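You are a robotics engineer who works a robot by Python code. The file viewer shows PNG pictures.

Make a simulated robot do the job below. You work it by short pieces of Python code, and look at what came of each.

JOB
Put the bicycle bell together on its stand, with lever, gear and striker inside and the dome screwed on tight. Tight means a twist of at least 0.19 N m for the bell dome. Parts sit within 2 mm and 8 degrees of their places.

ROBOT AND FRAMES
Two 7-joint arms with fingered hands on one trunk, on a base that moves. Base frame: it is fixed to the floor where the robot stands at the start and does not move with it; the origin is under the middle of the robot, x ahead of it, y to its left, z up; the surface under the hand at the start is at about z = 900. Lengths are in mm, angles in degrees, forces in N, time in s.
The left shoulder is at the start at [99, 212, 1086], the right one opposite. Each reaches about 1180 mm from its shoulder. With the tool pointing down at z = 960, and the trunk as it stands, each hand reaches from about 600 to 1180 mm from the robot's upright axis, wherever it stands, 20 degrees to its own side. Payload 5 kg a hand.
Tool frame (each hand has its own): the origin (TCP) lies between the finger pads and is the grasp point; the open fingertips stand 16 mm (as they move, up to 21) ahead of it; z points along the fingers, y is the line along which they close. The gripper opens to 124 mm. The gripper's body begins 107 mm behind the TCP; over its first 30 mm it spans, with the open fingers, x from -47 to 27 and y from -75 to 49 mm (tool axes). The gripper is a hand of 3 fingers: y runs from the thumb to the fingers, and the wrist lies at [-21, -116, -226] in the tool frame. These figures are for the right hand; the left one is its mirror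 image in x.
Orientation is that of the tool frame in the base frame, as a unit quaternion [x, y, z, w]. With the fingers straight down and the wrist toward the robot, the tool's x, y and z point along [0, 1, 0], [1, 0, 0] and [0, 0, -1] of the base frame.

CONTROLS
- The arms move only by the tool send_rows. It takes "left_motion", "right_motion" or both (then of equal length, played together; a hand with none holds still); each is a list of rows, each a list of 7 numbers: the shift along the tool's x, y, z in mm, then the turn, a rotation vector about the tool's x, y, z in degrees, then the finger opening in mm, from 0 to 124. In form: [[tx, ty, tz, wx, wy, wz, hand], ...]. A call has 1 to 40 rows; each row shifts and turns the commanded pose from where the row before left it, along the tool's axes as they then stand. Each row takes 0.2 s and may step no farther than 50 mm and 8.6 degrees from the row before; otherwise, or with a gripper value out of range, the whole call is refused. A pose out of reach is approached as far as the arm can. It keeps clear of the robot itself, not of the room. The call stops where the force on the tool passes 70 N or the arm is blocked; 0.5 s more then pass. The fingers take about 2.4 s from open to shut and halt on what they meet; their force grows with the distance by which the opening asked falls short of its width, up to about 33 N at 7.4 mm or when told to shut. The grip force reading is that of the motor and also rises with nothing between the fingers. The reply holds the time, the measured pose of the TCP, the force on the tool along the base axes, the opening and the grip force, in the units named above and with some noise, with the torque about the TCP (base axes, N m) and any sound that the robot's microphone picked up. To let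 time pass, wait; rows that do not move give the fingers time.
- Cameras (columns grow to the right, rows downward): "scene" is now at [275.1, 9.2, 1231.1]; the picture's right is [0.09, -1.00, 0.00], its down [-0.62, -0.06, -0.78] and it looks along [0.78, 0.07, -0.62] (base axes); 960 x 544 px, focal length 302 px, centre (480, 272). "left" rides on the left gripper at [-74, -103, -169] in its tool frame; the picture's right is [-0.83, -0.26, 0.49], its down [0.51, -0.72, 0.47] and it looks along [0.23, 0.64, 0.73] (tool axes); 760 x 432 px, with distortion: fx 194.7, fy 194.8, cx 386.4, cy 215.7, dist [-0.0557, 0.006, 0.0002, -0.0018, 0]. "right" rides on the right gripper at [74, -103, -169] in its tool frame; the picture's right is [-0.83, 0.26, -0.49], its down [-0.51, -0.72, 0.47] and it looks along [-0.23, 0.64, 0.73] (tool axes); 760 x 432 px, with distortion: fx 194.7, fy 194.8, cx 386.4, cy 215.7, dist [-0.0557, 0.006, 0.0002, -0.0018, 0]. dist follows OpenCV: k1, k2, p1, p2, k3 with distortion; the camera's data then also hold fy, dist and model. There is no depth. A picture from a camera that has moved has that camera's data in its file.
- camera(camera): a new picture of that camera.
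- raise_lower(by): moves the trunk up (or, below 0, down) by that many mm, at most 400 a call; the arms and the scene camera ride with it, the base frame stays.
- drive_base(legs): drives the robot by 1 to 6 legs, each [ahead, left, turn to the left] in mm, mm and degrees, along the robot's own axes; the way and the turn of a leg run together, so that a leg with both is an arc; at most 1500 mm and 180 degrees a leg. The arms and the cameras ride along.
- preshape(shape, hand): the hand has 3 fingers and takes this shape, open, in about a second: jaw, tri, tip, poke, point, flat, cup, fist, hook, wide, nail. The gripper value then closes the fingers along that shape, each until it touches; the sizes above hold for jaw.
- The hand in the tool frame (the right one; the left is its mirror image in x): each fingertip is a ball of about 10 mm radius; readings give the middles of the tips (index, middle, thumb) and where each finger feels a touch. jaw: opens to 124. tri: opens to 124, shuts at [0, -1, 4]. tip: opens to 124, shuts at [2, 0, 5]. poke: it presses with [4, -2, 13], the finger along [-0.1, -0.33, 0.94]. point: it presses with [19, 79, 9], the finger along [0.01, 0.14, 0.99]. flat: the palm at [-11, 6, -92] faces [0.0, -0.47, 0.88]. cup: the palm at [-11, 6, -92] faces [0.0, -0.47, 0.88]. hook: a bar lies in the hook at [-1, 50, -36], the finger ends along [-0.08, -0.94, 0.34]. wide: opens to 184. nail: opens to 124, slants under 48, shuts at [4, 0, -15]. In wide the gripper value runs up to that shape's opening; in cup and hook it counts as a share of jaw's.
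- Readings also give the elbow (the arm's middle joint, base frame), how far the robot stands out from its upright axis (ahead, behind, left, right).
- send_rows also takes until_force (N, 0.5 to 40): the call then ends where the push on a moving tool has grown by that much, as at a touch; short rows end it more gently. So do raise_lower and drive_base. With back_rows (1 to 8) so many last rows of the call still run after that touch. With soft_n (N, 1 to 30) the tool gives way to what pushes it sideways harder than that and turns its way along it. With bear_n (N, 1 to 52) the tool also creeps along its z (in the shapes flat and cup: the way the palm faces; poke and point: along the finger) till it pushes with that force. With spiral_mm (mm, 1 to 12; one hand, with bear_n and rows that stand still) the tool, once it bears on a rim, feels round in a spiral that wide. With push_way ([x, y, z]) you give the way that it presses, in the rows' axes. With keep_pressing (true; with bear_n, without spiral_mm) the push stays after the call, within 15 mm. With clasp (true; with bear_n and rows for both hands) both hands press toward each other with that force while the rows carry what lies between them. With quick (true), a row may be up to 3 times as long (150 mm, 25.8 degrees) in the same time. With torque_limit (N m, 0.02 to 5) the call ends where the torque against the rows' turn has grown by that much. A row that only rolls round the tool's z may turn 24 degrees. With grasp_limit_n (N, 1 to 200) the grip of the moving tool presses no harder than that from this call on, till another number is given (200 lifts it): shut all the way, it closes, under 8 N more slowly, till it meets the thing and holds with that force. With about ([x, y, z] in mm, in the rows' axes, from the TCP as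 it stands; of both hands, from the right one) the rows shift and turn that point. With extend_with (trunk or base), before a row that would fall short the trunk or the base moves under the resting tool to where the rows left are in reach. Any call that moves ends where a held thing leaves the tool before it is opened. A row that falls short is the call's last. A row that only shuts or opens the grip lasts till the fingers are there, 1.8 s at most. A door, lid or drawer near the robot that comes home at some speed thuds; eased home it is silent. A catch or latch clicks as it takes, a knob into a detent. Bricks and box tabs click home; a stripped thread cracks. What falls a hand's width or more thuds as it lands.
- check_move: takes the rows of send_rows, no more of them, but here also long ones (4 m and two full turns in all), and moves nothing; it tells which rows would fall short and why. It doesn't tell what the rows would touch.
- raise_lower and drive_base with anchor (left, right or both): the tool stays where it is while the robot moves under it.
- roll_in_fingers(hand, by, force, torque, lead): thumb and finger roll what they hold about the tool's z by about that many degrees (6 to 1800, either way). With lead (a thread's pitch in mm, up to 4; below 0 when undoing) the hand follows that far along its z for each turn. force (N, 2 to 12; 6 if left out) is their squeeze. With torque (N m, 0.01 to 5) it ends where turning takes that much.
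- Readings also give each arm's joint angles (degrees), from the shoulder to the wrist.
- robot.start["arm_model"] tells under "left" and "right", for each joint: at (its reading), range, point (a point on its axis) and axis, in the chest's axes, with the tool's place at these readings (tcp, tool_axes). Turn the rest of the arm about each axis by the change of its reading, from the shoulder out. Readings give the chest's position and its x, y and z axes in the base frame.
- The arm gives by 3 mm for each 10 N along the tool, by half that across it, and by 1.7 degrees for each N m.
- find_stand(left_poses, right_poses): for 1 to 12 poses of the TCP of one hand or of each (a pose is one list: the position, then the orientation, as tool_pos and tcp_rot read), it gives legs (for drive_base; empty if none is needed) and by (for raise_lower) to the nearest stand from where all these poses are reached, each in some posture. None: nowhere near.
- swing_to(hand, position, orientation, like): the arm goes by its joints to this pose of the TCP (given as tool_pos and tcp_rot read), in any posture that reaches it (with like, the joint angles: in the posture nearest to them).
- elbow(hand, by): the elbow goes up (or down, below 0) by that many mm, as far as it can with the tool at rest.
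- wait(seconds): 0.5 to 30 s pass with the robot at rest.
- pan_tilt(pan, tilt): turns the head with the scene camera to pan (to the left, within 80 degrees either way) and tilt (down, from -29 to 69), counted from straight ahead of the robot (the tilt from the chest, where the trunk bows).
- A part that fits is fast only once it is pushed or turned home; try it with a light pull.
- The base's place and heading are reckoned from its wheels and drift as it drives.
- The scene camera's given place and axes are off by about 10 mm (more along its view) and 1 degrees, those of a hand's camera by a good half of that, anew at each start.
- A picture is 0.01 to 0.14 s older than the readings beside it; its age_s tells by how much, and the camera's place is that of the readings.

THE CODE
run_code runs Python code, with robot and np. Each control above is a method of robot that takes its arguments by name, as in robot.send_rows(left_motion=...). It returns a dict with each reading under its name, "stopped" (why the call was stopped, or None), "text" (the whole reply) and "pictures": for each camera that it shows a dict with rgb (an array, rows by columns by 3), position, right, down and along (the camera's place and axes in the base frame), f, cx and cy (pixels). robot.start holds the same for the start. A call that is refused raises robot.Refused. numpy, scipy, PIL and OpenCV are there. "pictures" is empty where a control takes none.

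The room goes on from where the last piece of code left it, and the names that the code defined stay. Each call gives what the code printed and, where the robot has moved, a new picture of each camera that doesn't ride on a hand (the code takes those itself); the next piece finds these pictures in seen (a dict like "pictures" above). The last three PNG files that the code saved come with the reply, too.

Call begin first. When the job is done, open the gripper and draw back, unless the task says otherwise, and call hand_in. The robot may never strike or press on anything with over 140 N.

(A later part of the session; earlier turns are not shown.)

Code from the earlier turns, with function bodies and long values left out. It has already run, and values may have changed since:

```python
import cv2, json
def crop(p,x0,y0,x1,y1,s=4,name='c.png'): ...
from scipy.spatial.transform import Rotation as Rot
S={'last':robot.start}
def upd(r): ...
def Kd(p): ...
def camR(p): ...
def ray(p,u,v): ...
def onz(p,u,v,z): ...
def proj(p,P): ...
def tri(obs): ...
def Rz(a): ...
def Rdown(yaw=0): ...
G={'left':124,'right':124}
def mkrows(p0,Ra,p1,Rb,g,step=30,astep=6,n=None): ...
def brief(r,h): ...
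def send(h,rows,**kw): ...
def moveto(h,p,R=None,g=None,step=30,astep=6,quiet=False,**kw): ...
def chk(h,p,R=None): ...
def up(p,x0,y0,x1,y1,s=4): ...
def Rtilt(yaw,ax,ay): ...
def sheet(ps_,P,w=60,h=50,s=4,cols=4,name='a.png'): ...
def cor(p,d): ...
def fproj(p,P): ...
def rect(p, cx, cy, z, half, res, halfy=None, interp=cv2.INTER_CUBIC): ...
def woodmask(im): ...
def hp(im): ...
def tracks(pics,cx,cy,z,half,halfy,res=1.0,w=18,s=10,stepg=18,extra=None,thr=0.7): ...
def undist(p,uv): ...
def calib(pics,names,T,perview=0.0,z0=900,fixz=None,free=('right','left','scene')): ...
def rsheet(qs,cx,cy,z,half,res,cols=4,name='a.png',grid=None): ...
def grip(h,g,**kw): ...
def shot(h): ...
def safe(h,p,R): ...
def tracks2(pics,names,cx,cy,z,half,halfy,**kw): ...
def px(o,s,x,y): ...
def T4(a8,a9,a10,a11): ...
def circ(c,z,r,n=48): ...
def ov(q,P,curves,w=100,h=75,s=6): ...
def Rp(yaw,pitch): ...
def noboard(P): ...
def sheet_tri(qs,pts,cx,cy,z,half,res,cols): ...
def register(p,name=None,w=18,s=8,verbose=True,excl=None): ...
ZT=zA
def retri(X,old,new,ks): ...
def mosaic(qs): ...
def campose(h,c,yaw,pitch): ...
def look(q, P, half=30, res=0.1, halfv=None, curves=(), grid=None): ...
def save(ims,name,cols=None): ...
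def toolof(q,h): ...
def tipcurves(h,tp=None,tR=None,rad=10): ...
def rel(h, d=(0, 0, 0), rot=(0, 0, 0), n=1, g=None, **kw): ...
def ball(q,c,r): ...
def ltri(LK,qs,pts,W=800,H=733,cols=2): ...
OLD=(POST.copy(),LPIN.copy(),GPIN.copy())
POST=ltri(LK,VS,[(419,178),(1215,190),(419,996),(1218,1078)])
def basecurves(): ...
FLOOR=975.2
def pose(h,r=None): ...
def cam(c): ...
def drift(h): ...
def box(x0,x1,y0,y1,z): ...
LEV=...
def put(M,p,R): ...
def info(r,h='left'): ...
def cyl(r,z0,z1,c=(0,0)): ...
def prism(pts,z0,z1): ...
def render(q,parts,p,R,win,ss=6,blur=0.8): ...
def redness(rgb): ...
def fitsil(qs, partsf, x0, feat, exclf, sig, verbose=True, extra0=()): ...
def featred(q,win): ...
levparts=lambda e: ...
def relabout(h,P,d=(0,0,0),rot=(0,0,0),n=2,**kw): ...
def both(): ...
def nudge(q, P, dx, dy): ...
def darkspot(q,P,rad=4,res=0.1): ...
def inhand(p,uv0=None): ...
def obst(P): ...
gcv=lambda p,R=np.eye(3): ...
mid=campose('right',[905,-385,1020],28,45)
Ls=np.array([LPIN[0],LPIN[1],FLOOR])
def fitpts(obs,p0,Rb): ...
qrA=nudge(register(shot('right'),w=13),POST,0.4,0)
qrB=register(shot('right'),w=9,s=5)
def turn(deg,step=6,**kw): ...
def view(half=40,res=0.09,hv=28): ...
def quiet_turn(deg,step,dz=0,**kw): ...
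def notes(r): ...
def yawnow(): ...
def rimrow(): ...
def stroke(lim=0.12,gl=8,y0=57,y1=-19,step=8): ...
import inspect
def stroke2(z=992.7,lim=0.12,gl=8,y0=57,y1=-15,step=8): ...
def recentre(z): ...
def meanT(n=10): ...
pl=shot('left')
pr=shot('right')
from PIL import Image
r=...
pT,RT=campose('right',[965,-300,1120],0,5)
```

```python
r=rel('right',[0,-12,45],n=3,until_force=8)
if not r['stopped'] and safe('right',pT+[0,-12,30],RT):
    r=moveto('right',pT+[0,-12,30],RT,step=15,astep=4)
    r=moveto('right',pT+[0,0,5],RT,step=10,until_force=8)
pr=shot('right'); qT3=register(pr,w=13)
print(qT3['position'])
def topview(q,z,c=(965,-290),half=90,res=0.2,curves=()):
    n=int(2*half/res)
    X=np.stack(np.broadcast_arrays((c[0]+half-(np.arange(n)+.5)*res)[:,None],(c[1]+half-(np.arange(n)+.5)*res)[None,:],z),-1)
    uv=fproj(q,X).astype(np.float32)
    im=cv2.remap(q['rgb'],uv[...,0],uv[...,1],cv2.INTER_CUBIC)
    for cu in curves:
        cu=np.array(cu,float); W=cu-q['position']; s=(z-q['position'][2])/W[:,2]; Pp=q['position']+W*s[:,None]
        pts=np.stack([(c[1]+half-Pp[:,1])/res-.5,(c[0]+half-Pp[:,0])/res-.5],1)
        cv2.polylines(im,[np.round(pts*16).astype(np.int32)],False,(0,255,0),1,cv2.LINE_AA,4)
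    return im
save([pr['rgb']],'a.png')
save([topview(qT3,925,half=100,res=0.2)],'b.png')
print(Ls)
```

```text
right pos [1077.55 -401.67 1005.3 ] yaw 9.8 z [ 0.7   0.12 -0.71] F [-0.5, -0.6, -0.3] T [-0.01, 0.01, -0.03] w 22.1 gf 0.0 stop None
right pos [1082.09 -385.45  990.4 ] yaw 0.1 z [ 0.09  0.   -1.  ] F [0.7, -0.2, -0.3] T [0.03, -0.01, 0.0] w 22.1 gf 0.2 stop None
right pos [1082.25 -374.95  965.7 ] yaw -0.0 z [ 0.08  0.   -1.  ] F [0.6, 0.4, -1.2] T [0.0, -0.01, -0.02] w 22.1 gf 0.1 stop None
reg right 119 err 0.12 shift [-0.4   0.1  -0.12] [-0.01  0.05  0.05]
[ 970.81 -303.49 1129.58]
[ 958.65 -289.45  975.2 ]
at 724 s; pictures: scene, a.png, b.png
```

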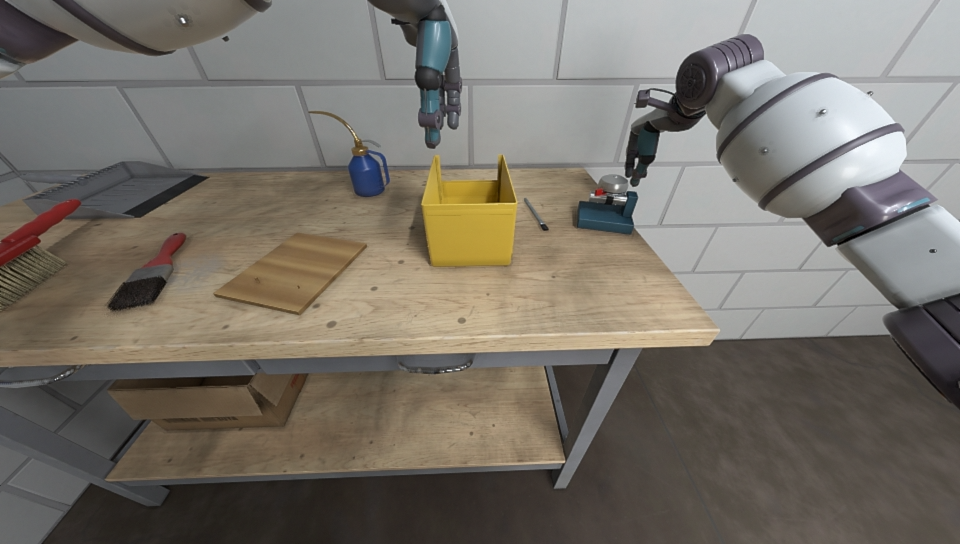

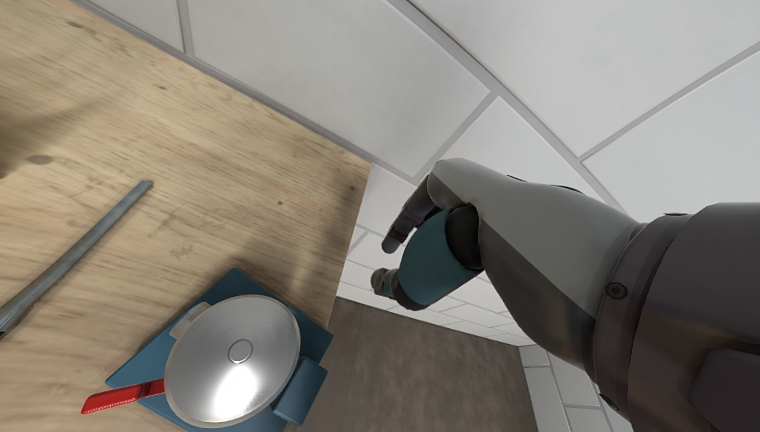

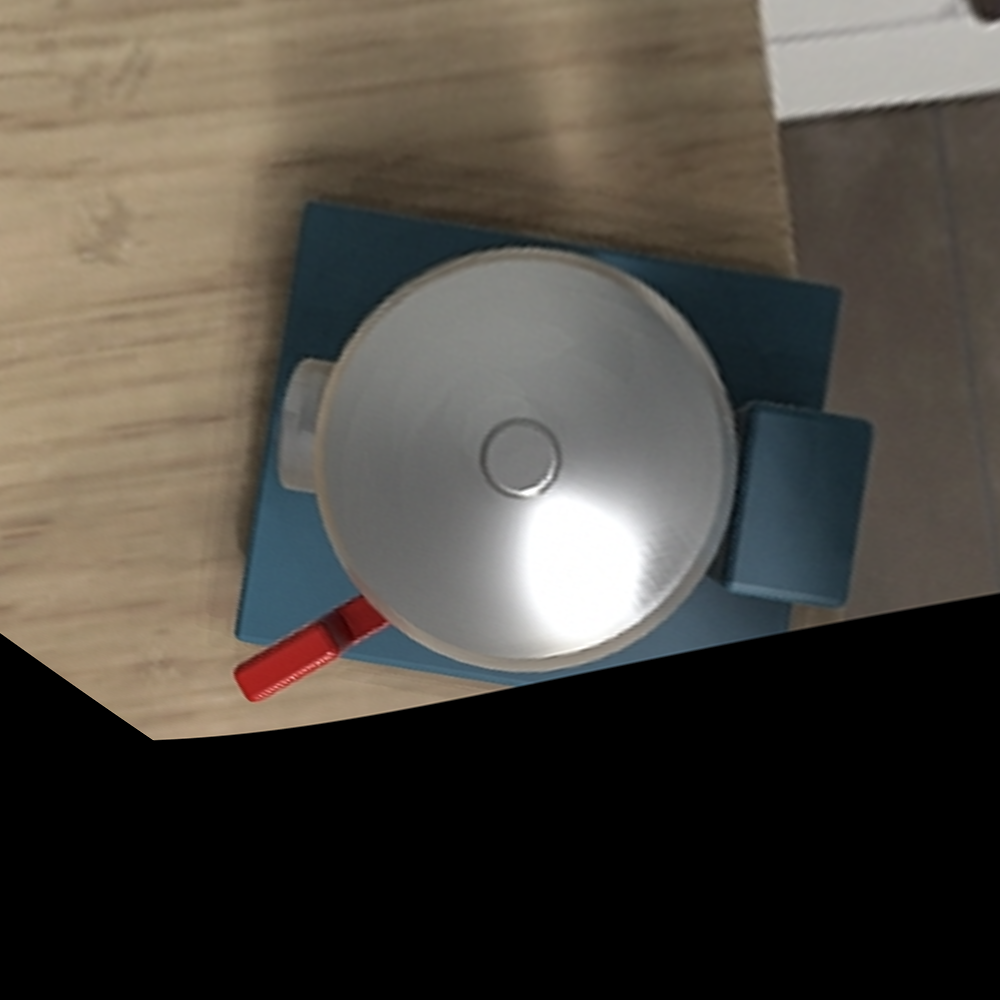

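```python
print([np.array(c).round(1).tolist() for c in LEV][:3] if len(LEV)<30 else len(LEV))
ims=[]
for ang in (116.3,119.5):
    Rl=Rz(ang)
    ims.append(topview(qT3,987,c=(950,-272),half=22,res=0.08,curves=put(LEV,Ls,Rl)))
save(ims,'a.png',2)
```

```text
[[[5.4, 0.0, 8.0], [5.4, 0.7, 8.0], [5.2, 1.4, 8.0], [5.0, 2.1, 8.0], [4.7, 2.7, 8.0], [4.3, 3.3, 8.0], [3.8, 3.8, 8.0], [3.3, 4.3, 8.0], [2.7, 4.7, 8.0], [2.1, 5.0, 8.0], [1.4, 5.2, 8.0], [0.7, 5.4, 8.0], [0.0, 5.4, 8.0], [-0.7, 5.4, 8.0], [-1.4, 5.2, 8.0], [-2.1, 5.0, 8.0], [-2.7, 4.7, 8.0], [-3.3, 4.3, 8.0], [-3.8, 3.8, 8.0], [-4.3, 3.3, 8.0], [-4.7, 2.7, 8.0], [-5.0, 2.1, 8.0], [-5.2, 1.4, 8.0], [-5.4, 0.7, 8.0], [-5.4, 0.0, 8.0], [-5.4, -0.7, 8.0], [-5.2, -1.4, 8.0], [-5.0, -2.1, 8.0], [-4.7, -2.7, 8.0], [-4.3, -3.3, 8.0], [-3.8, -3.8, 8.0], [-3.3, -4.3, 8.0], [-2.7, -4.7, 8.0], [-2.1, -5.0, 8.0], [-1.4, -5.2, 8.0], [-0.7, -5.4, 8.0], [-0.0, -5.4, 8.0], [0.7, -5.4, 8.0], [1.4, -5.2, 8.0], [2.1, -5.0, 8.0], [2.7, -4.7, 8.0], [3.3, -4.3, 8.0], [3.8, -3.8, 8.0], [4.3, -3.3, 8.0], [4.7, -2.7, 8.0], [5.0, -2.1, 8.0], [5.2, -1.4, 8.0], [5.4, -0.7, 8.0], [5.4, -0.0, 8.0]], [[3.2, 0.0, 8.0], [3.2, 0.4, 8.0], [3.1, 0.8, 8.0], [3.0, 1.2, 8.0], [2.8, 1.6, 8.0], [2.5, 1.9, 8.0], [2.3, 2.3, 8.0], [1.9, 2.5, 8.0], [1.6, 2.8, 8.0], [1.2, 3.0, 8.0], [0.8, 3.1, 8.0], [0.4, 3.2, 8.0], [0.0, 3.2, 8.0], [-0.4, 3.2, 8.0], [-0.8, 3.1, 8.0], [-1.2, 3.0, 8.0], [-1.6, 2.8, 8.0], [-1.9, 2.5, 8.0], [-2.3, 2.3, 8.0], [-2.5, 1.9, 8.0], [-2.8, 1.6, 8.0], [-3.0, 1.2, 8.0], [-3.1, 0.8, 8.0], [-3.2, 0.4, 8.0], [-3.2, 0.0, 8.0], [-3.2, -0.4, 8.0], [-3.1, -0.8, 8.0], [-3.0, -1.2, 8.0], [-2.8, -1.6, 8.0], [-2.5, -1.9, 8.0], [-2.3, -2.3, 8.0], [-1.9, -2.5, 8.0], [-1.6, -2.8, 8.0], [-1.2, -3.0, 8.0], [-0.8, -3.1, 8.0], [-0.4, -3.2, 8.0], [-0.0, -3.2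, 8.0], [0.4, -3.2, 8.0], [0.8, -3.1, 8.0], [1.2, -3.0, 8.0], [1.6, -2.8, 8.0], [1.9, -2.5, 8.0], [2.3, -2.3, 8.0], [2.5, -1.9, 8.0], [2.8, -1.6, 8.0], [3.0, -1.2, 8.0], [3.1, -0.8, 8.0], [3.2, -0.4, 8.0], [3.2, -0.0, 8.0]], [[5.4, 0.0, 0.0], [5.4, 0.7, 0.0], [5.2, 1.4, 0.0], [5.0, 2.1, 0.0], [4.7, 2.7, 0.0], [4.3, 3.3, 0.0], [3.8, 3.8, 0.0], [3.3, 4.3, 0.0], [2.7, 4.7, 0.0], [2.1, 5.0, 0.0], [1.4, 5.2, 0.0], [0.7, 5.4, 0.0], [0.0, 5.4, 0.0], [-0.7, 5.4, 0.0], [-1.4, 5.2, 0.0], [-2.1, 5.0, 0.0], [-2.7, 4.7, 0.0], [-3.3, 4.3, 0.0], [-3.8, 3.8, 0.0], [-4.3, 3.3, 0.0], [-4.7, 2.7, 0.0], [-5.0, 2.1, 0.0], [-5.2, 1.4, 0.0], [-5.4, 0.7, 0.0], [-5.4, 0.0, 0.0], [-5.4, -0.7, 0.0], [-5.2, -1.4, 0.0], [-5.0, -2.1, 0.0], [-4.7, -2.7, 0.0], [-4.3, -3.3, 0.0], [-3.8, -3.8, 0.0], [-3.3, -4.3, 0.0], [-2.7, -4.7, 0.0], [-2.1, -5.0, 0.0], [-1.4, -5.2, 0.0], [-0.7, -5.4, 0.0], [-0.0, -5.4, 0.0], [0.7, -5.4, 0.0], [1.4, -5.2, 0.0], [2.1, -5.0, 0.0], [2.7, -4.7, 0.0], [3.3, -4.3, 0.0], [3.8, -3.8, 0.0], [4.3, -3.3, 0.0], [4.7, -2.7, 0.0], [5.0, -2.1, 0.0], [5.2, -1.4, 0.0], [5.4, -0.7, 0.0], [5.4, -0.0, 0.0]]]
at 724 s; pictures: a.png
```

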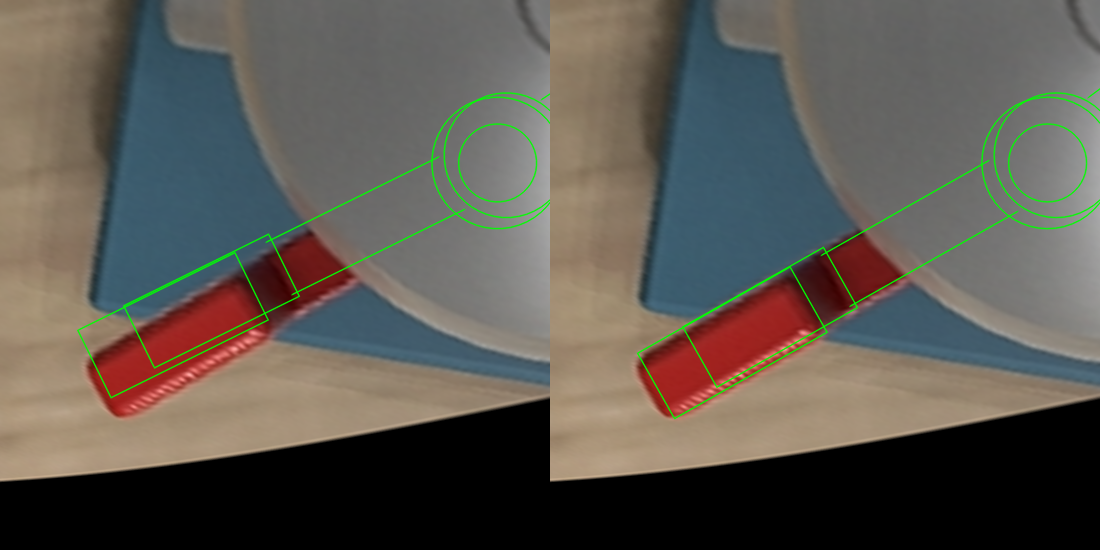

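```python
YS=-9.4
def standcurves(c=POST[:2],yaw=YS,L=108,W=88,zt=925):
    Rs_=Rz(yaw); out=[]
    def bx(x0,x1,y0,y1,z0,z1):
        o=[]
        for z in (z0,z1): o.append([[x0,y0,z],[x1,y0,z],[x1,y1,z],[x0,y1,z],[x0,y0,z]])
        for x,y in ((x0,y0),(x1,y0),(x1,y1),(x0,y1)): o.append([[x,y,z0],[x,y,z1]])
        return o
    out=bx(-W/2,W/2,-L/2,L/2,ZT,zt)+bx(-14.5,14.5,-53,-34,zt,973)
    dens=[]
    for cu in out:
        cu=np.array(cu,float); d=np.vstack([np.linspace(a,b,12) for a,b in zip(cu[:-1],cu[1:])])
        dens.append(d@Rs_.T+np.array([c[0],c[1],0]))
    return dens
ims=[look(qrB,[960,-300,935],85,0.2,55,curves=standcurves()),look(qrA,[965,-298,935],85,0.2,55,curves=standcurves())]
save(ims,'a.png',1)
print(qrB['position'],qrA['position'])
```

```text
[ 878.9  -352.68 1014.64] [ 938.54 -392.12 1030.48]
at 724 s; pictures: a.png
```

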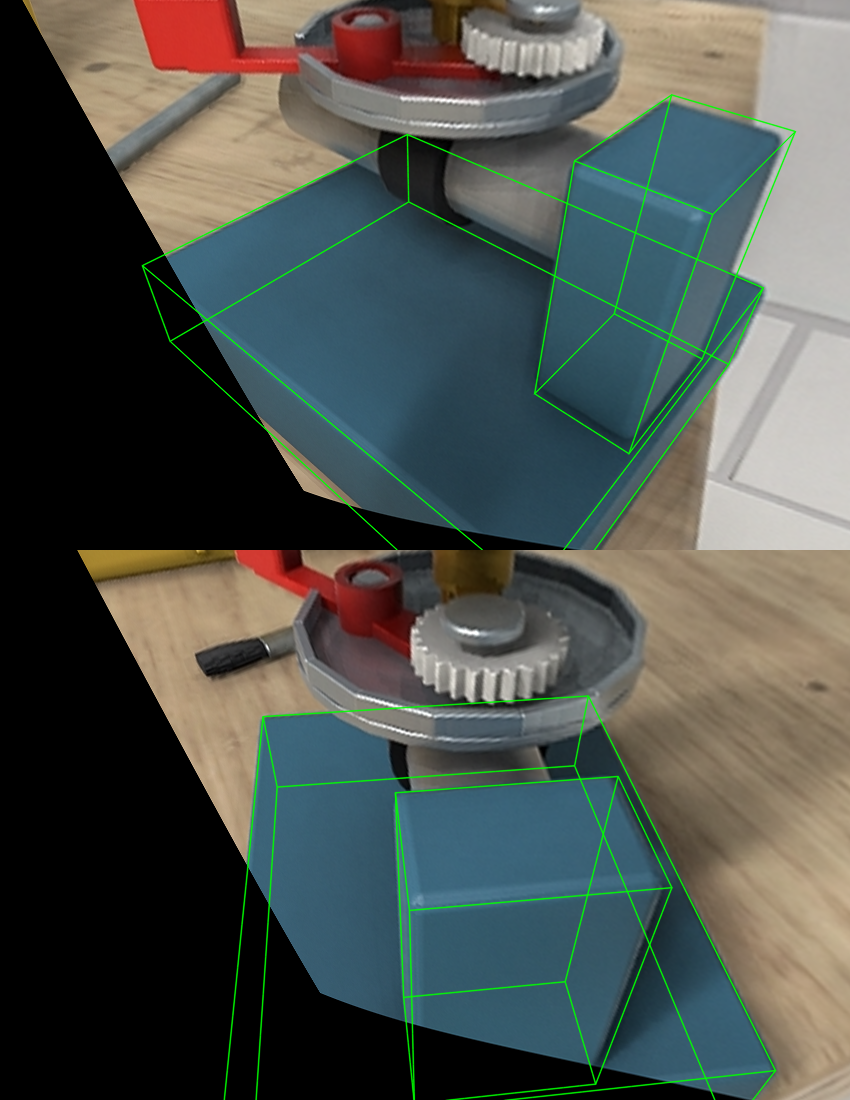

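```python
nS=np.array([np.cos(np.radians(YS)),np.sin(np.radians(YS)),0]); tS=np.array([-nS[1],nS[0],0])
FC=np.array([POST[0],POST[1],0])+44*nS-2*tS
def Rpush(tilt): return Rot.from_rotvec(np.radians(tilt)*tS).as_matrix()@Rdown(90+YS)
print(Rpush(6))
def chain(h,poses,g):
    p0,Ra=pose(h); rows=[]
    for p_,R_ in poses:
        rows+=mkrows(p0,Ra,p_,R_,g,45,8); p0,Ra=np.array(p_,float),R_
    return rows
for tilt in (0,6):
    Rq=Rpush(tilt); a=FC+24*nS
    rows=chain('right',[(pose('right')[0]+[0,0,85],pose('right')[1]),(a+[25,-30,1050],Rq),(a+[8,0,1020],Rq),(a+[0,0,921],Rq),(a-42*nS+[0,0,921],Rq)],40)
    print(tilt,len(rows),robot.check_move(right_motion=rows)['text'])
```

```text
[[-0.98  0.16 -0.1 ]
 [ 0.16  0.99  0.02]
 [ 0.1  -0.   -0.99]]
0 19 every row is in reach
right fingertips at the last pose, as now bent (base frame): [[1000.0, -287.0, 915.0], [1010.0, -312.0, 977.0], [995.0, -327.0, 917.0]]
6 19 right hand would fall short: row 12, 13 (row 12: the arm is stretched; short by 2.0 mm and 6.0 degrees; another posture of the arm reaches the last pose; with extend_with the robot looks for a place from which the rows are in reach)
right fingertips at the last pose, as now bent (base frame): [[999.0, -287.0, 915.0], [1016.0, -313.0, 976.0], [994.0, -327.0, 917.0]]
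at 724 s; pictures: scene
```

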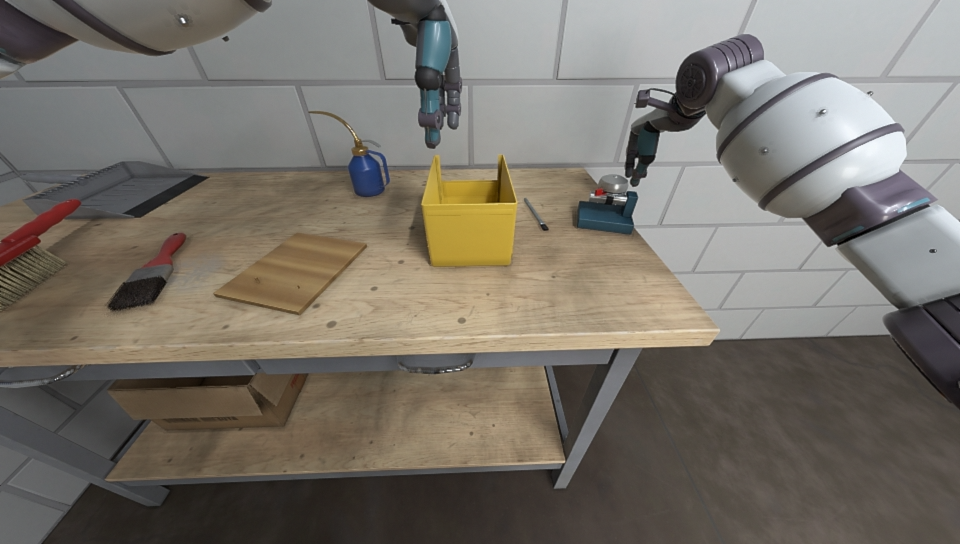

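```python
Rq=Rpush(0); a=FC+26*nS
r=rel('right',[0,0,85],n=4)
r=moveto('right',a+[20,-25,1050],Rq,g=36,step=20,astep=6)
r=moveto('right',a+[4,0,1030],Rq,step=20)
p1_=shot('right')
r=moveto('right',a+[0,0,960],Rq,step=10,until_force=3)
p2_=shot('right'); info(S['last'],'right')
save([p1_['rgb'],p2_['rgb']],'a.png',1)
```

```text
right pos [1082.05 -373.35 1050.8 ] yaw -0.0 z [ 0.08  0.   -1.  ] F [0.5, -0.5, 0.3] T [0.01, 0.0, 0.0] w 22.1 gf 0.0 stop None
right pos [1059.71 -336.84 1049.7 ] yaw 79.8 z [ 0.01 -0.   -1.  ] F [-0.5, 1.1, 0.3] T [-0.01, 0.0, 0.03] w 37.4 gf 0.0 stop None
right pos [1044.31 -309.59 1028.8 ] yaw 80.5 z [-0.   -0.01 -1.  ] F [0.7, 0.1, -0.1] T [0.03, 0.02, 0.0] w 37.4 gf 0.1 stop None
right pos [1042.12 -312.1   961.2 ] yaw 81.0 z [-0.  0. -1.] F [0.7, 0.6, 0.3] T [0.02, 0.03, 0.02] w 37.4 gf 0.1 stop None
{'grip_width': 37.4, 'grip_force': 0.1, 'fingertips': [[1.6, 26.5, 5.2], [-13.2, -4.1, -57.0], [-0.4, -29.0, 2.1]], 'touch': None, 'mean force': [-0.1, 0.25, -0.2]}
[]
at 734 s; pictures: scene, a.png
```

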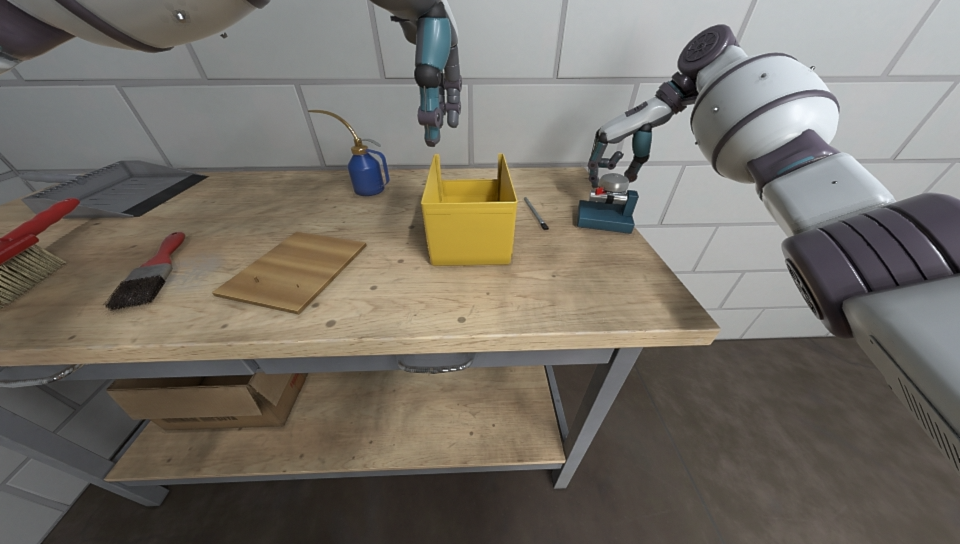

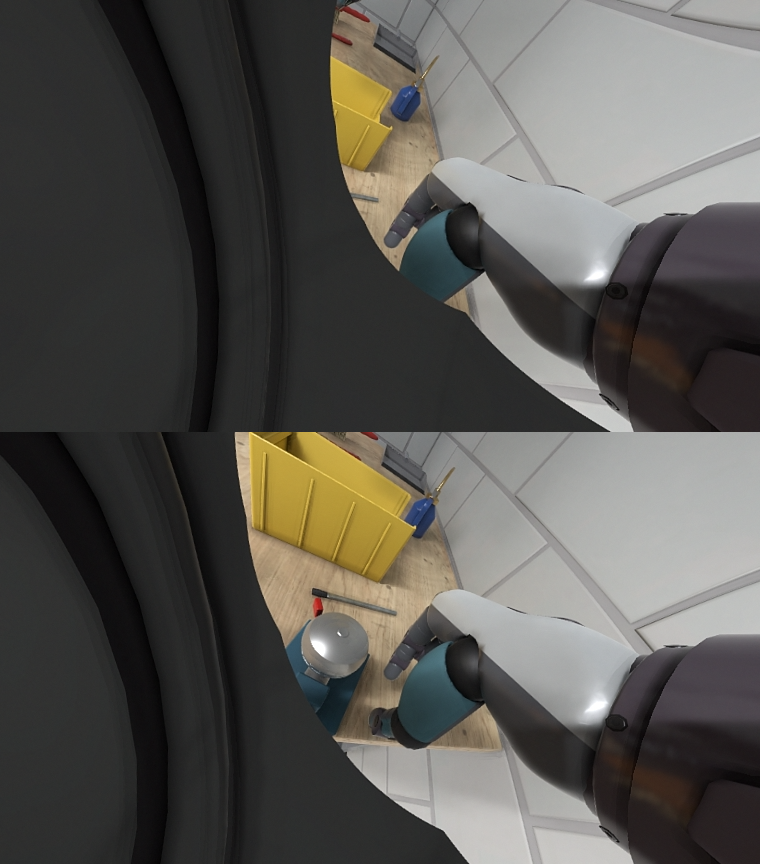

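```python
r=moveto('right',FC+26*nS+[0,0,922],Rq,step=6,until_force=3)
if not r['stopped']:
    r=rel('right',-22*nS,n=14,until_force=2.5)
info(S['last'],'right')
p,R=pose('right'); print('dist from far face',(p-FC)@nS,'along',(p-FC)@tS, S['last']['right_elbow'])
p2_=shot('right')
save([up(p2_['rgb'][150:400,220:520],3) if False else cv2.resize(p2_['rgb'][130:400,220:520],None,fx=3,fy=3,interpolation=cv2.INTER_CUBIC)],'a.png',1)
```

```text
right pos [1040.71 -310.61  920.6 ] yaw 80.3 z [ 0.  0. -1.] F [0.0, -0.2, -0.3] T [-0.03, 0.02, 0.03] w 37.4 gf 0.1 stop None
right pos [1026.6  -308.76  921.8 ] yaw 80.3 z [ 0.  0. -1.] F [1.7, -0.3, 0.7] T [-0.01, -0.01, 0.0] w 35.3 gf 0.0 stop stopped in row 12 (right hand): the force on the tool changed by as much as was asked; the commanded pose now lies on the row's line, as far along as the tool got
{'grip_width': 35.3, 'grip_force': 0.0, 'fingertips': [[0.7, 28.7, 5.4], [-13.2, -4.1, -57.0], [0.4, -29.2, 4.4]], 'touch': [[10.2, 31.7, -1.8], None, [10.4, -31.3, -1.1]], 'mean force': None}
["right joints allow a turn about the tool's z of: [200.0, -20.0]"]
dist from far face 11.381673088882843 along -0.0845143726824551 [610.5, -477.2, 1005.2]
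at 739 s; pictures: scene, a.png
```

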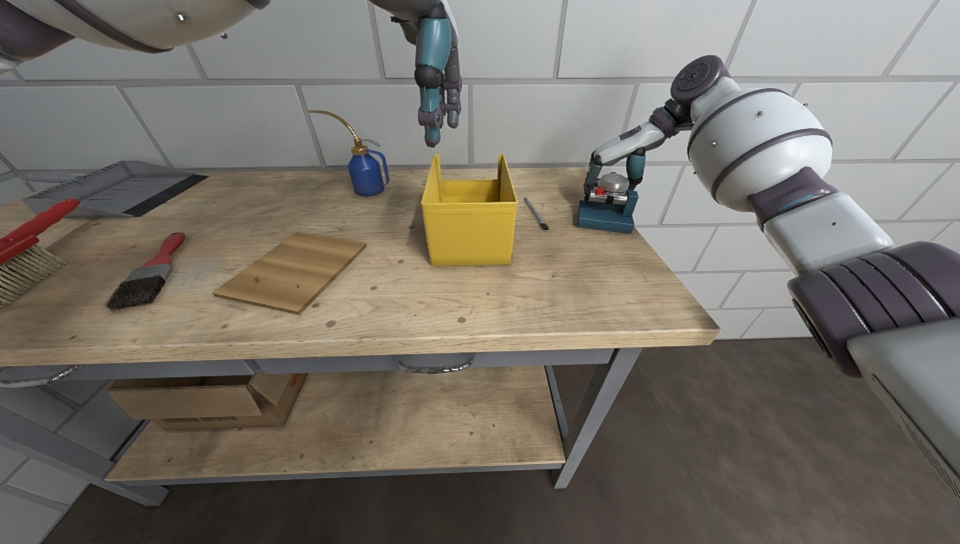

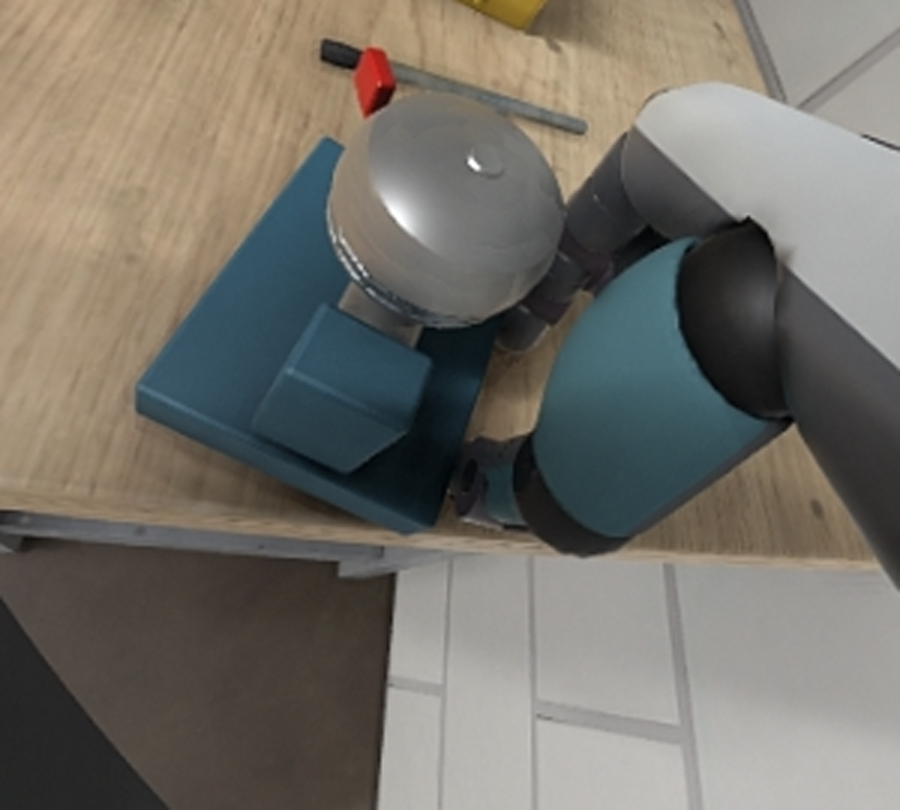

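```python
pA=pose('right')[0]
r=rel('right',-10*nS,n=10,until_force=20)
info(r,'right')
p,R=pose('right'); print('moved',(p-pA).round(1))
p3_=shot('right'); print(S['last']['right_mean force'])
save([cv2.resize(x['rgb'][130:400,220:520],None,fx=2,fy=2,interpolation=cv2.INTER_CUBIC) for x in (p2_,p3_)],'a.png',2)
```

```text
right pos [1019.1  -309.19  920.7 ] yaw 80.2 z [-0.  0. -1.] F [10.8, -2.7, 0.7] T [0.03, 0.02, -0.09] w 33.7 gf 0.4 stop None
{'grip_width': 33.7, 'grip_force': 0.4, 'fingertips': [[0.9, 25.7, 4.1], [-13.0, -4.7, -60.5], [-3.4, -24.5, 3.4]], 'touch': [[9.7, 27.9, -0.6], None, [6.9, -29.5, -1.6]], 'mean force': None}
["right joints allow a turn about the tool's z of: [210.0, -30.0]"]
moved [-7.4 -0.5 -1.2]
[11.35, -2.93, 1.02]
at 742 s; pictures: scene, a.png
```

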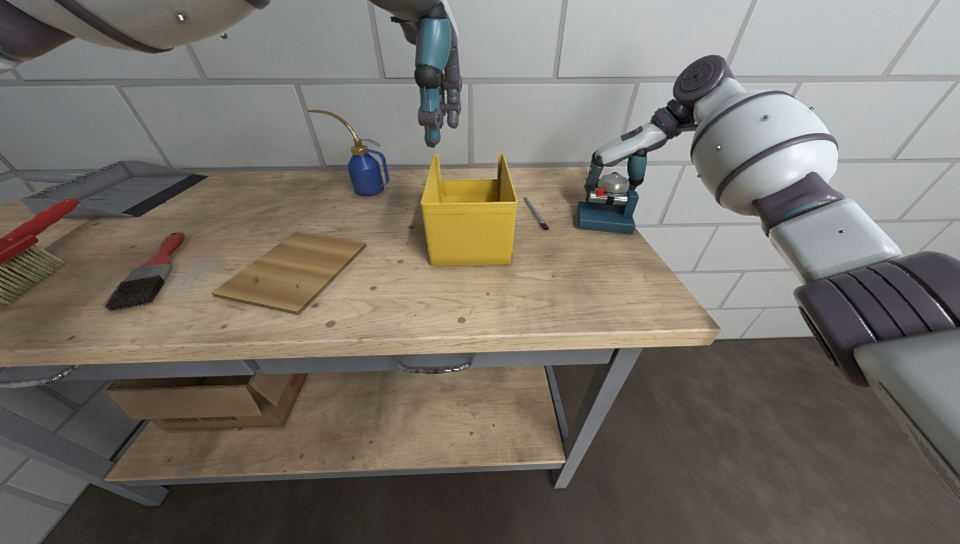

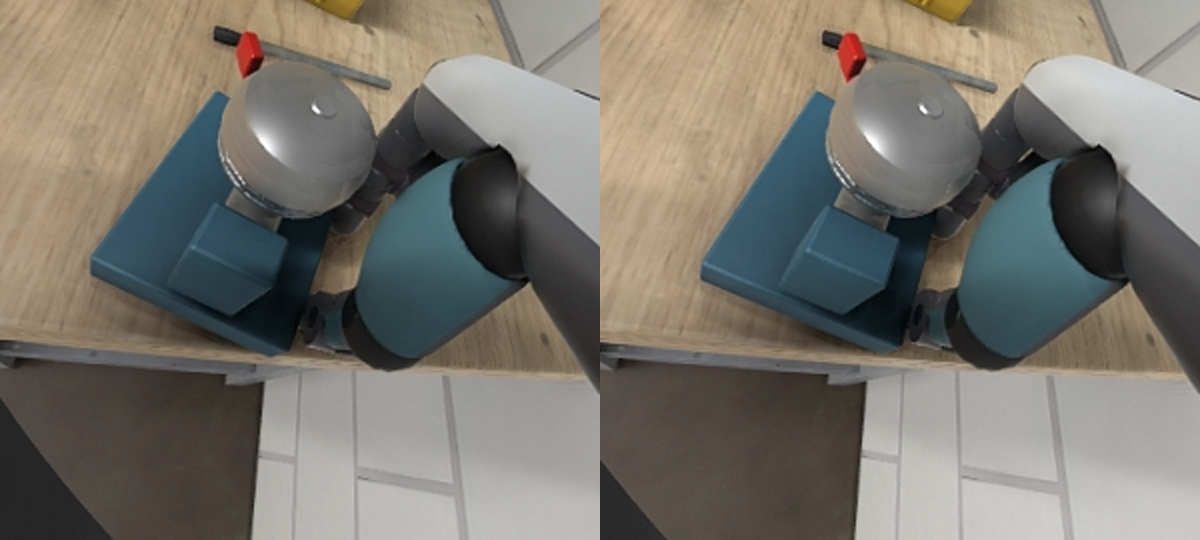

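```python
dirn=np.array([-np.cos(np.radians(-16)),-np.sin(np.radians(-16)),0])
r=rel('right',11*dirn,n=11,until_force=10); info(r,'right')
p4_=shot('right')
if not r['stopped']:
    r=rel('right',10*dirn,n=10,until_force=10); info(r,'right')
p,R=pose('right'); print('moved',(p-pA).round(1))
p5_=shot('right'); print(S['last']['right_mean force'])
save([cv2.resize(x['rgb'][130:400,220:520],None,fx=2,fy=2,interpolation=cv2.INTER_CUBIC) for x in (p4_,p5_)],'a.png',2)
```

```text
right pos [1009.99 -304.62  920.1 ] yaw 80.3 z [-0.  0. -1.] F [13.4, -2.1, 1.5] T [-0.01, 0.02, 0.02] w 34.2 gf 0.7 stop None
{'grip_width': 34.2, 'grip_force': 0.7, 'fingertips': [[1.4, 26.1, 5.7], [-11.7, -4.4, -59.0], [-4.5, -27.0, 3.7]], 'touch': [[9.2, 29.0, -1.3], None, [4.6, -31.0, -3.3]], 'mean force': None}
["right joints allow a turn about the tool's z of: [220.0, -40.0]"]
right pos [ 999.98 -302.56  919.7 ] yaw 80.3 z [-0.  0. -1.] F [12.6, -2.1, 0.3] T [-0.01, 0.02, 0.02] w 34.3 gf 0.8 stop None
{'grip_width': 34.3, 'grip_force': 0.8, 'fingertips': [[0.7, 27.6, 5.3], [-12.0, -4.3, -59.2], [-5.3, -27.3, 3.8]], 'touch': [[9.3, 29.3, 0.1], None, [3.4, -31.2, -4.3]], 'mean force': None}
["right joints allow a turn about the tool's z of: [220.0, -40.0]"]
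moved [-26.5   6.1  -2.2]
[12.31, -1.44, 0.6]
at 748 s; pictures: scene, a.png
```

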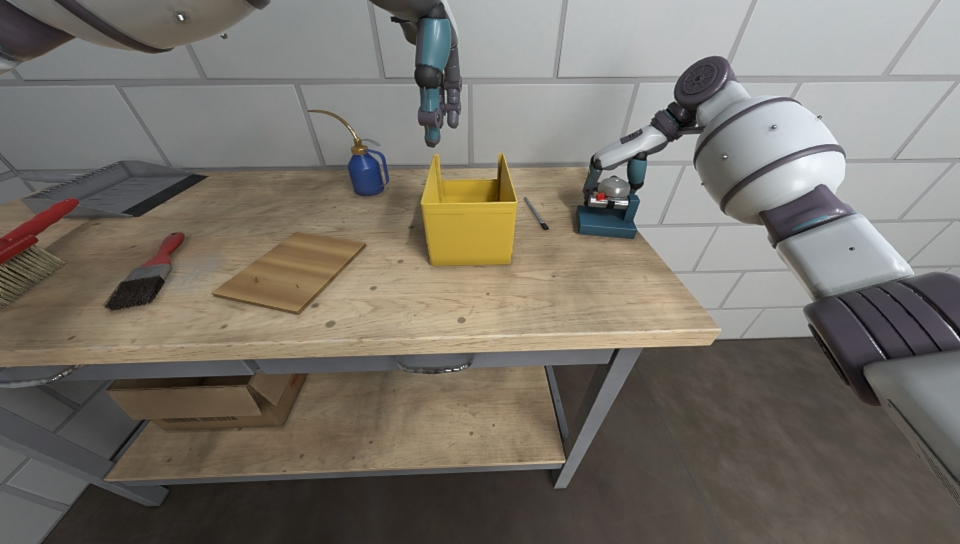

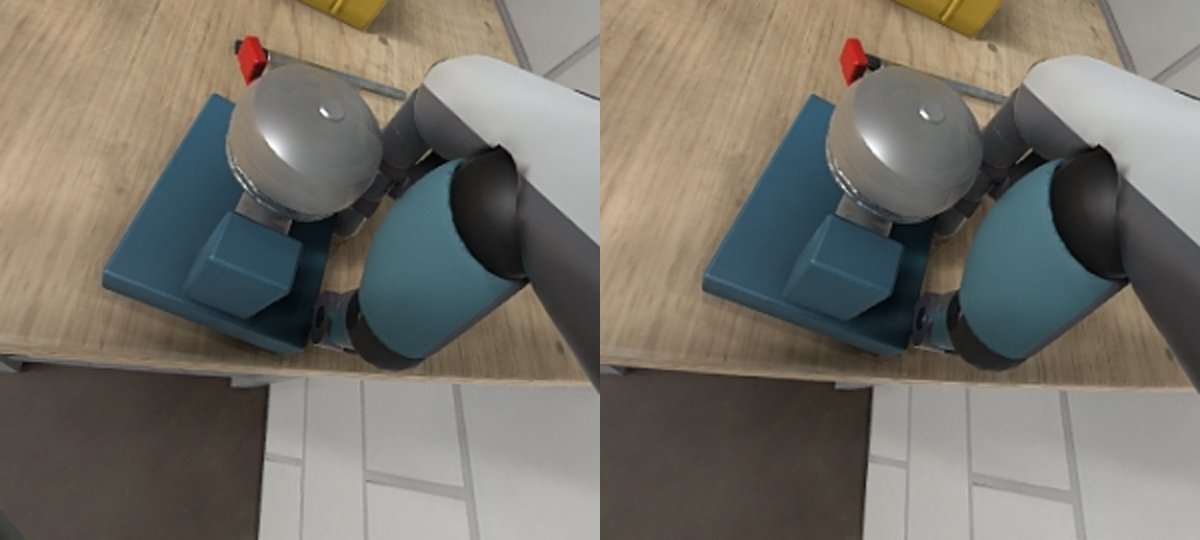

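```python
r=rel('right',22*nS,n=6)
r=rel('right',[0,0,60],n=5,until_force=5)
if not r['stopped']:
    r=rel('right',[5,0,70],n=4)
    pT,RT=campose('right',[935,-300,1125],0,5); print(pT)
    r=moveto('right',pT+[0,-5,90],RT,step=20,astep=6)
    r=moveto('right',pT+[0,0,5],RT,step=10,until_force=5)
pr=shot('right'); qT4=register(pr,w=13); print(qT4['position'])
save([topview(qT4,925,c=(950,-290),half=100,res=0.2)],'b.png')
```

```text
right pos [1019.49 -305.59  921.3 ] yaw 80.3 z [-0.  0. -1.] F [0.2, 0.7, -1.0] T [0.01, -0.01, -0.01] w 36.9 gf 0.1 stop None
right pos [1017.69 -305.69  980.7 ] yaw 80.3 z [-0.  0. -1.] F [-0.7, -0.1, 0.0] T [0.0, -0.01, 0.02] w 36.9 gf 0.1 stop None
right pos [1023.09 -305.07 1050.8 ] yaw 80.3 z [-0.  0. -1.] F [-0.1, -0.4, -0.1] T [0.03, 0.01, 0.0] w 36.9 gf 0.1 stop None
[1052.34 -374.    965.62]
right pos [1052.07 -378.26 1056.  ] yaw -0.2 z [ 0.09  0.   -1.  ] F [-0.3, 0.1, 0.3] T [0.0, 0.02, -0.01] w 36.9 gf 0.1 stop None
right pos [1052.45 -374.86  972.5 ] yaw -0.0 z [ 0.09 -0.01 -1.  ] F [-0.7, 0.1, -0.1] T [0.02, 0.02, 0.0] w 36.9 gf 0.0 stop None
reg right 136 err 0.11 shift [0.75 1.92 0.94] [0.02 0.   0.03]
[ 940.13 -302.57 1132.99]
at 762 s; pictures: scene, b.png
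```

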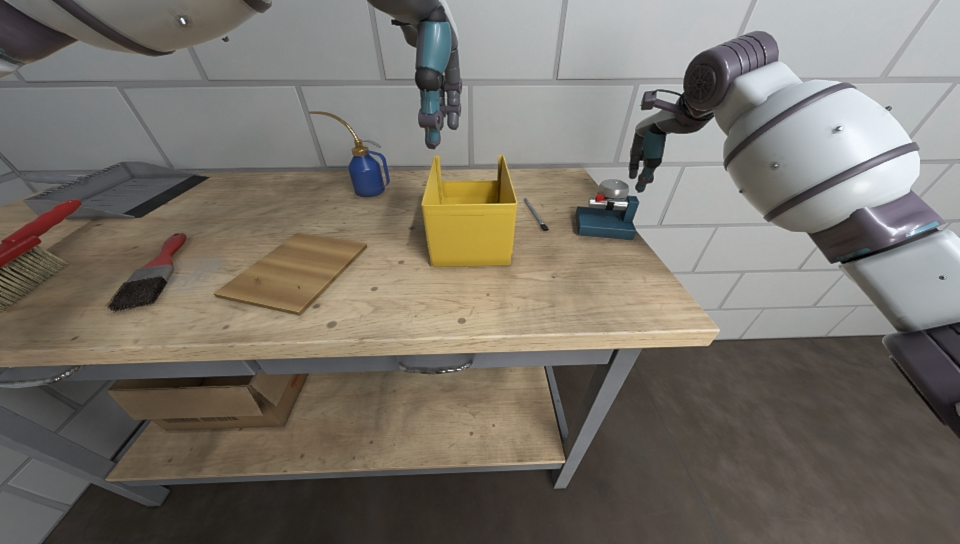

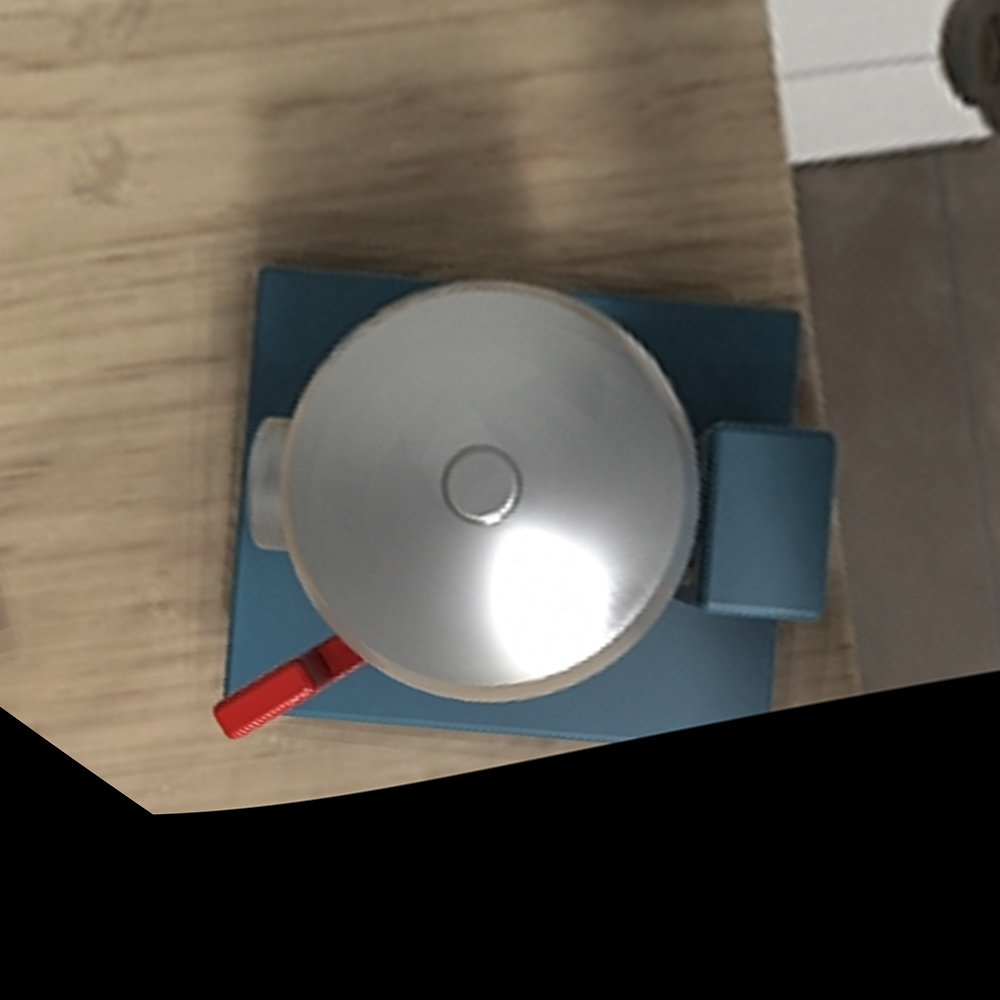

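```python
YS2=-4.85; C2=np.array([948.4,-292.3,0])
def mv(p): 
    p=np.array(p,float); return Rz(YS2-YS)@(p-np.array([POST[0],POST[1],0]))+C2
POST2=mv(POST); Ls2=mv(Ls); print(POST2,Ls2,np.linalg.norm(POST2[:2]-OLD[0][:2]),np.linalg.norm(POST2[:2]-POST[:2]))
ims=[]
for ang in (116.3,119.8):
    ims.append(topview(qT4,987,c=(925,-268),half=22,res=0.08,curves=put(LEV,Ls2,Rz(ang+YS2-YS))))
save(ims,'a.png',2)
save([topview(qT4,925,c=(950,-290),half=75,res=0.17,curves=standcurves(C2[:2],YS2)+[circ(POST2,982,29),circ(POST2,1003,5)])],'b.png')
```

```text
[ 948.4  -292.3   999.43] [ 934.14 -285.2   975.2 ] 28.461414352092252 24.498151581085725
at 762 s; pictures: a.png, b.png
```

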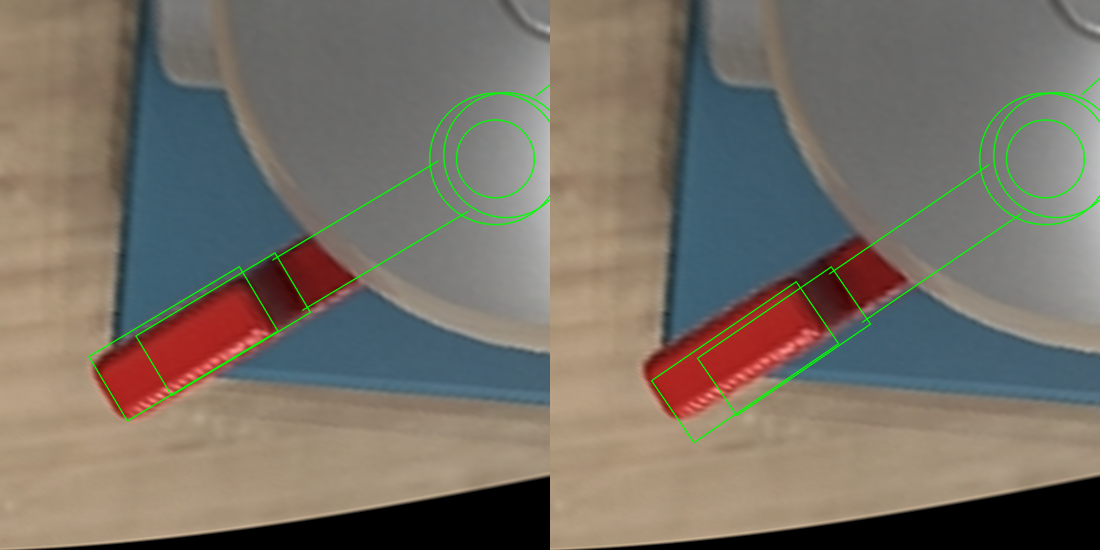

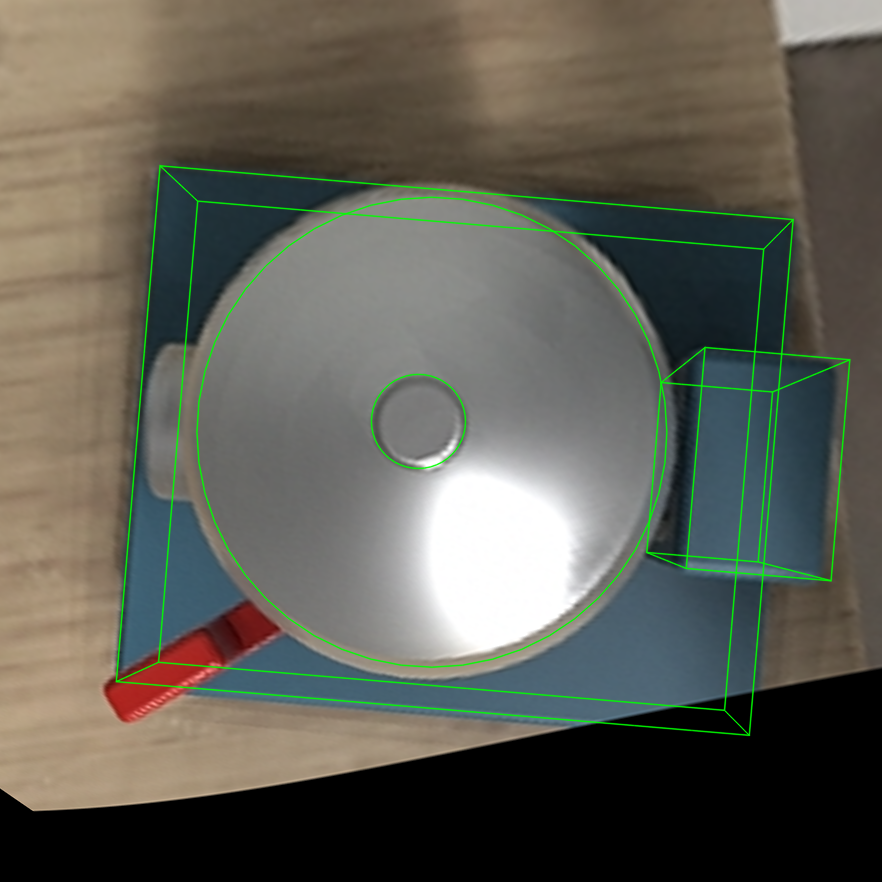

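```python
pO=np.array([1077.0-24,-389+3,963]); RO=Rp(10,45)
r=rel('right',[0,-12,35],n=3)
if safe('right',pO+[0,-12,45],RO):
    r=moveto('right',pO+[0,-12,45],RO,g=22,step=15,astep=4)
    r=moveto('right',pO,RO,step=10,until_force=5)
pr=shot('right'); qS=register(pr,w=13)
cv_=put(LEV,Ls2,Rz(116.3+YS2-YS))
save([look(qS,POST2*[1,1,0]+[0,8,986],55,0.12,32),look(qS,POST2*[1,1,0]+[0,8,986],55,0.12,32,curves=cv_[4:]+[circ(POST2,981.5,30),circ(POST2,FLOOR+3.6,28)])],'a.png',1)
```

```text
right pos [1052.5  -386.26 1006.6 ] yaw -0.0 z [ 0.08 -0.01 -1.  ] F [-0.8, -0.1, 0.2] T [-0.01, 0.02, 0.05] w 36.9 gf 0.0 stop None
right pos [1053.25 -399.66 1006.8 ] yaw 10.4 z [ 0.7   0.13 -0.7 ] F [0.4, 0.1, 0.3] T [0.0, -0.02, 0.01] w 20.5 gf 0.1 stop None
right pos [1052.89 -385.86  963.  ] yaw 9.8 z [ 0.7   0.12 -0.71] F [0.5, -0.1, -0.1] T [0.0, 0.0, 0.03] w 20.5 gf 0.2 stop None
reg right 7 err 0.51 shift [ 1.57  1.65 -0.49] [-0.01  0.07 -0.01]
at 768 s; pictures: scene, a.png
```

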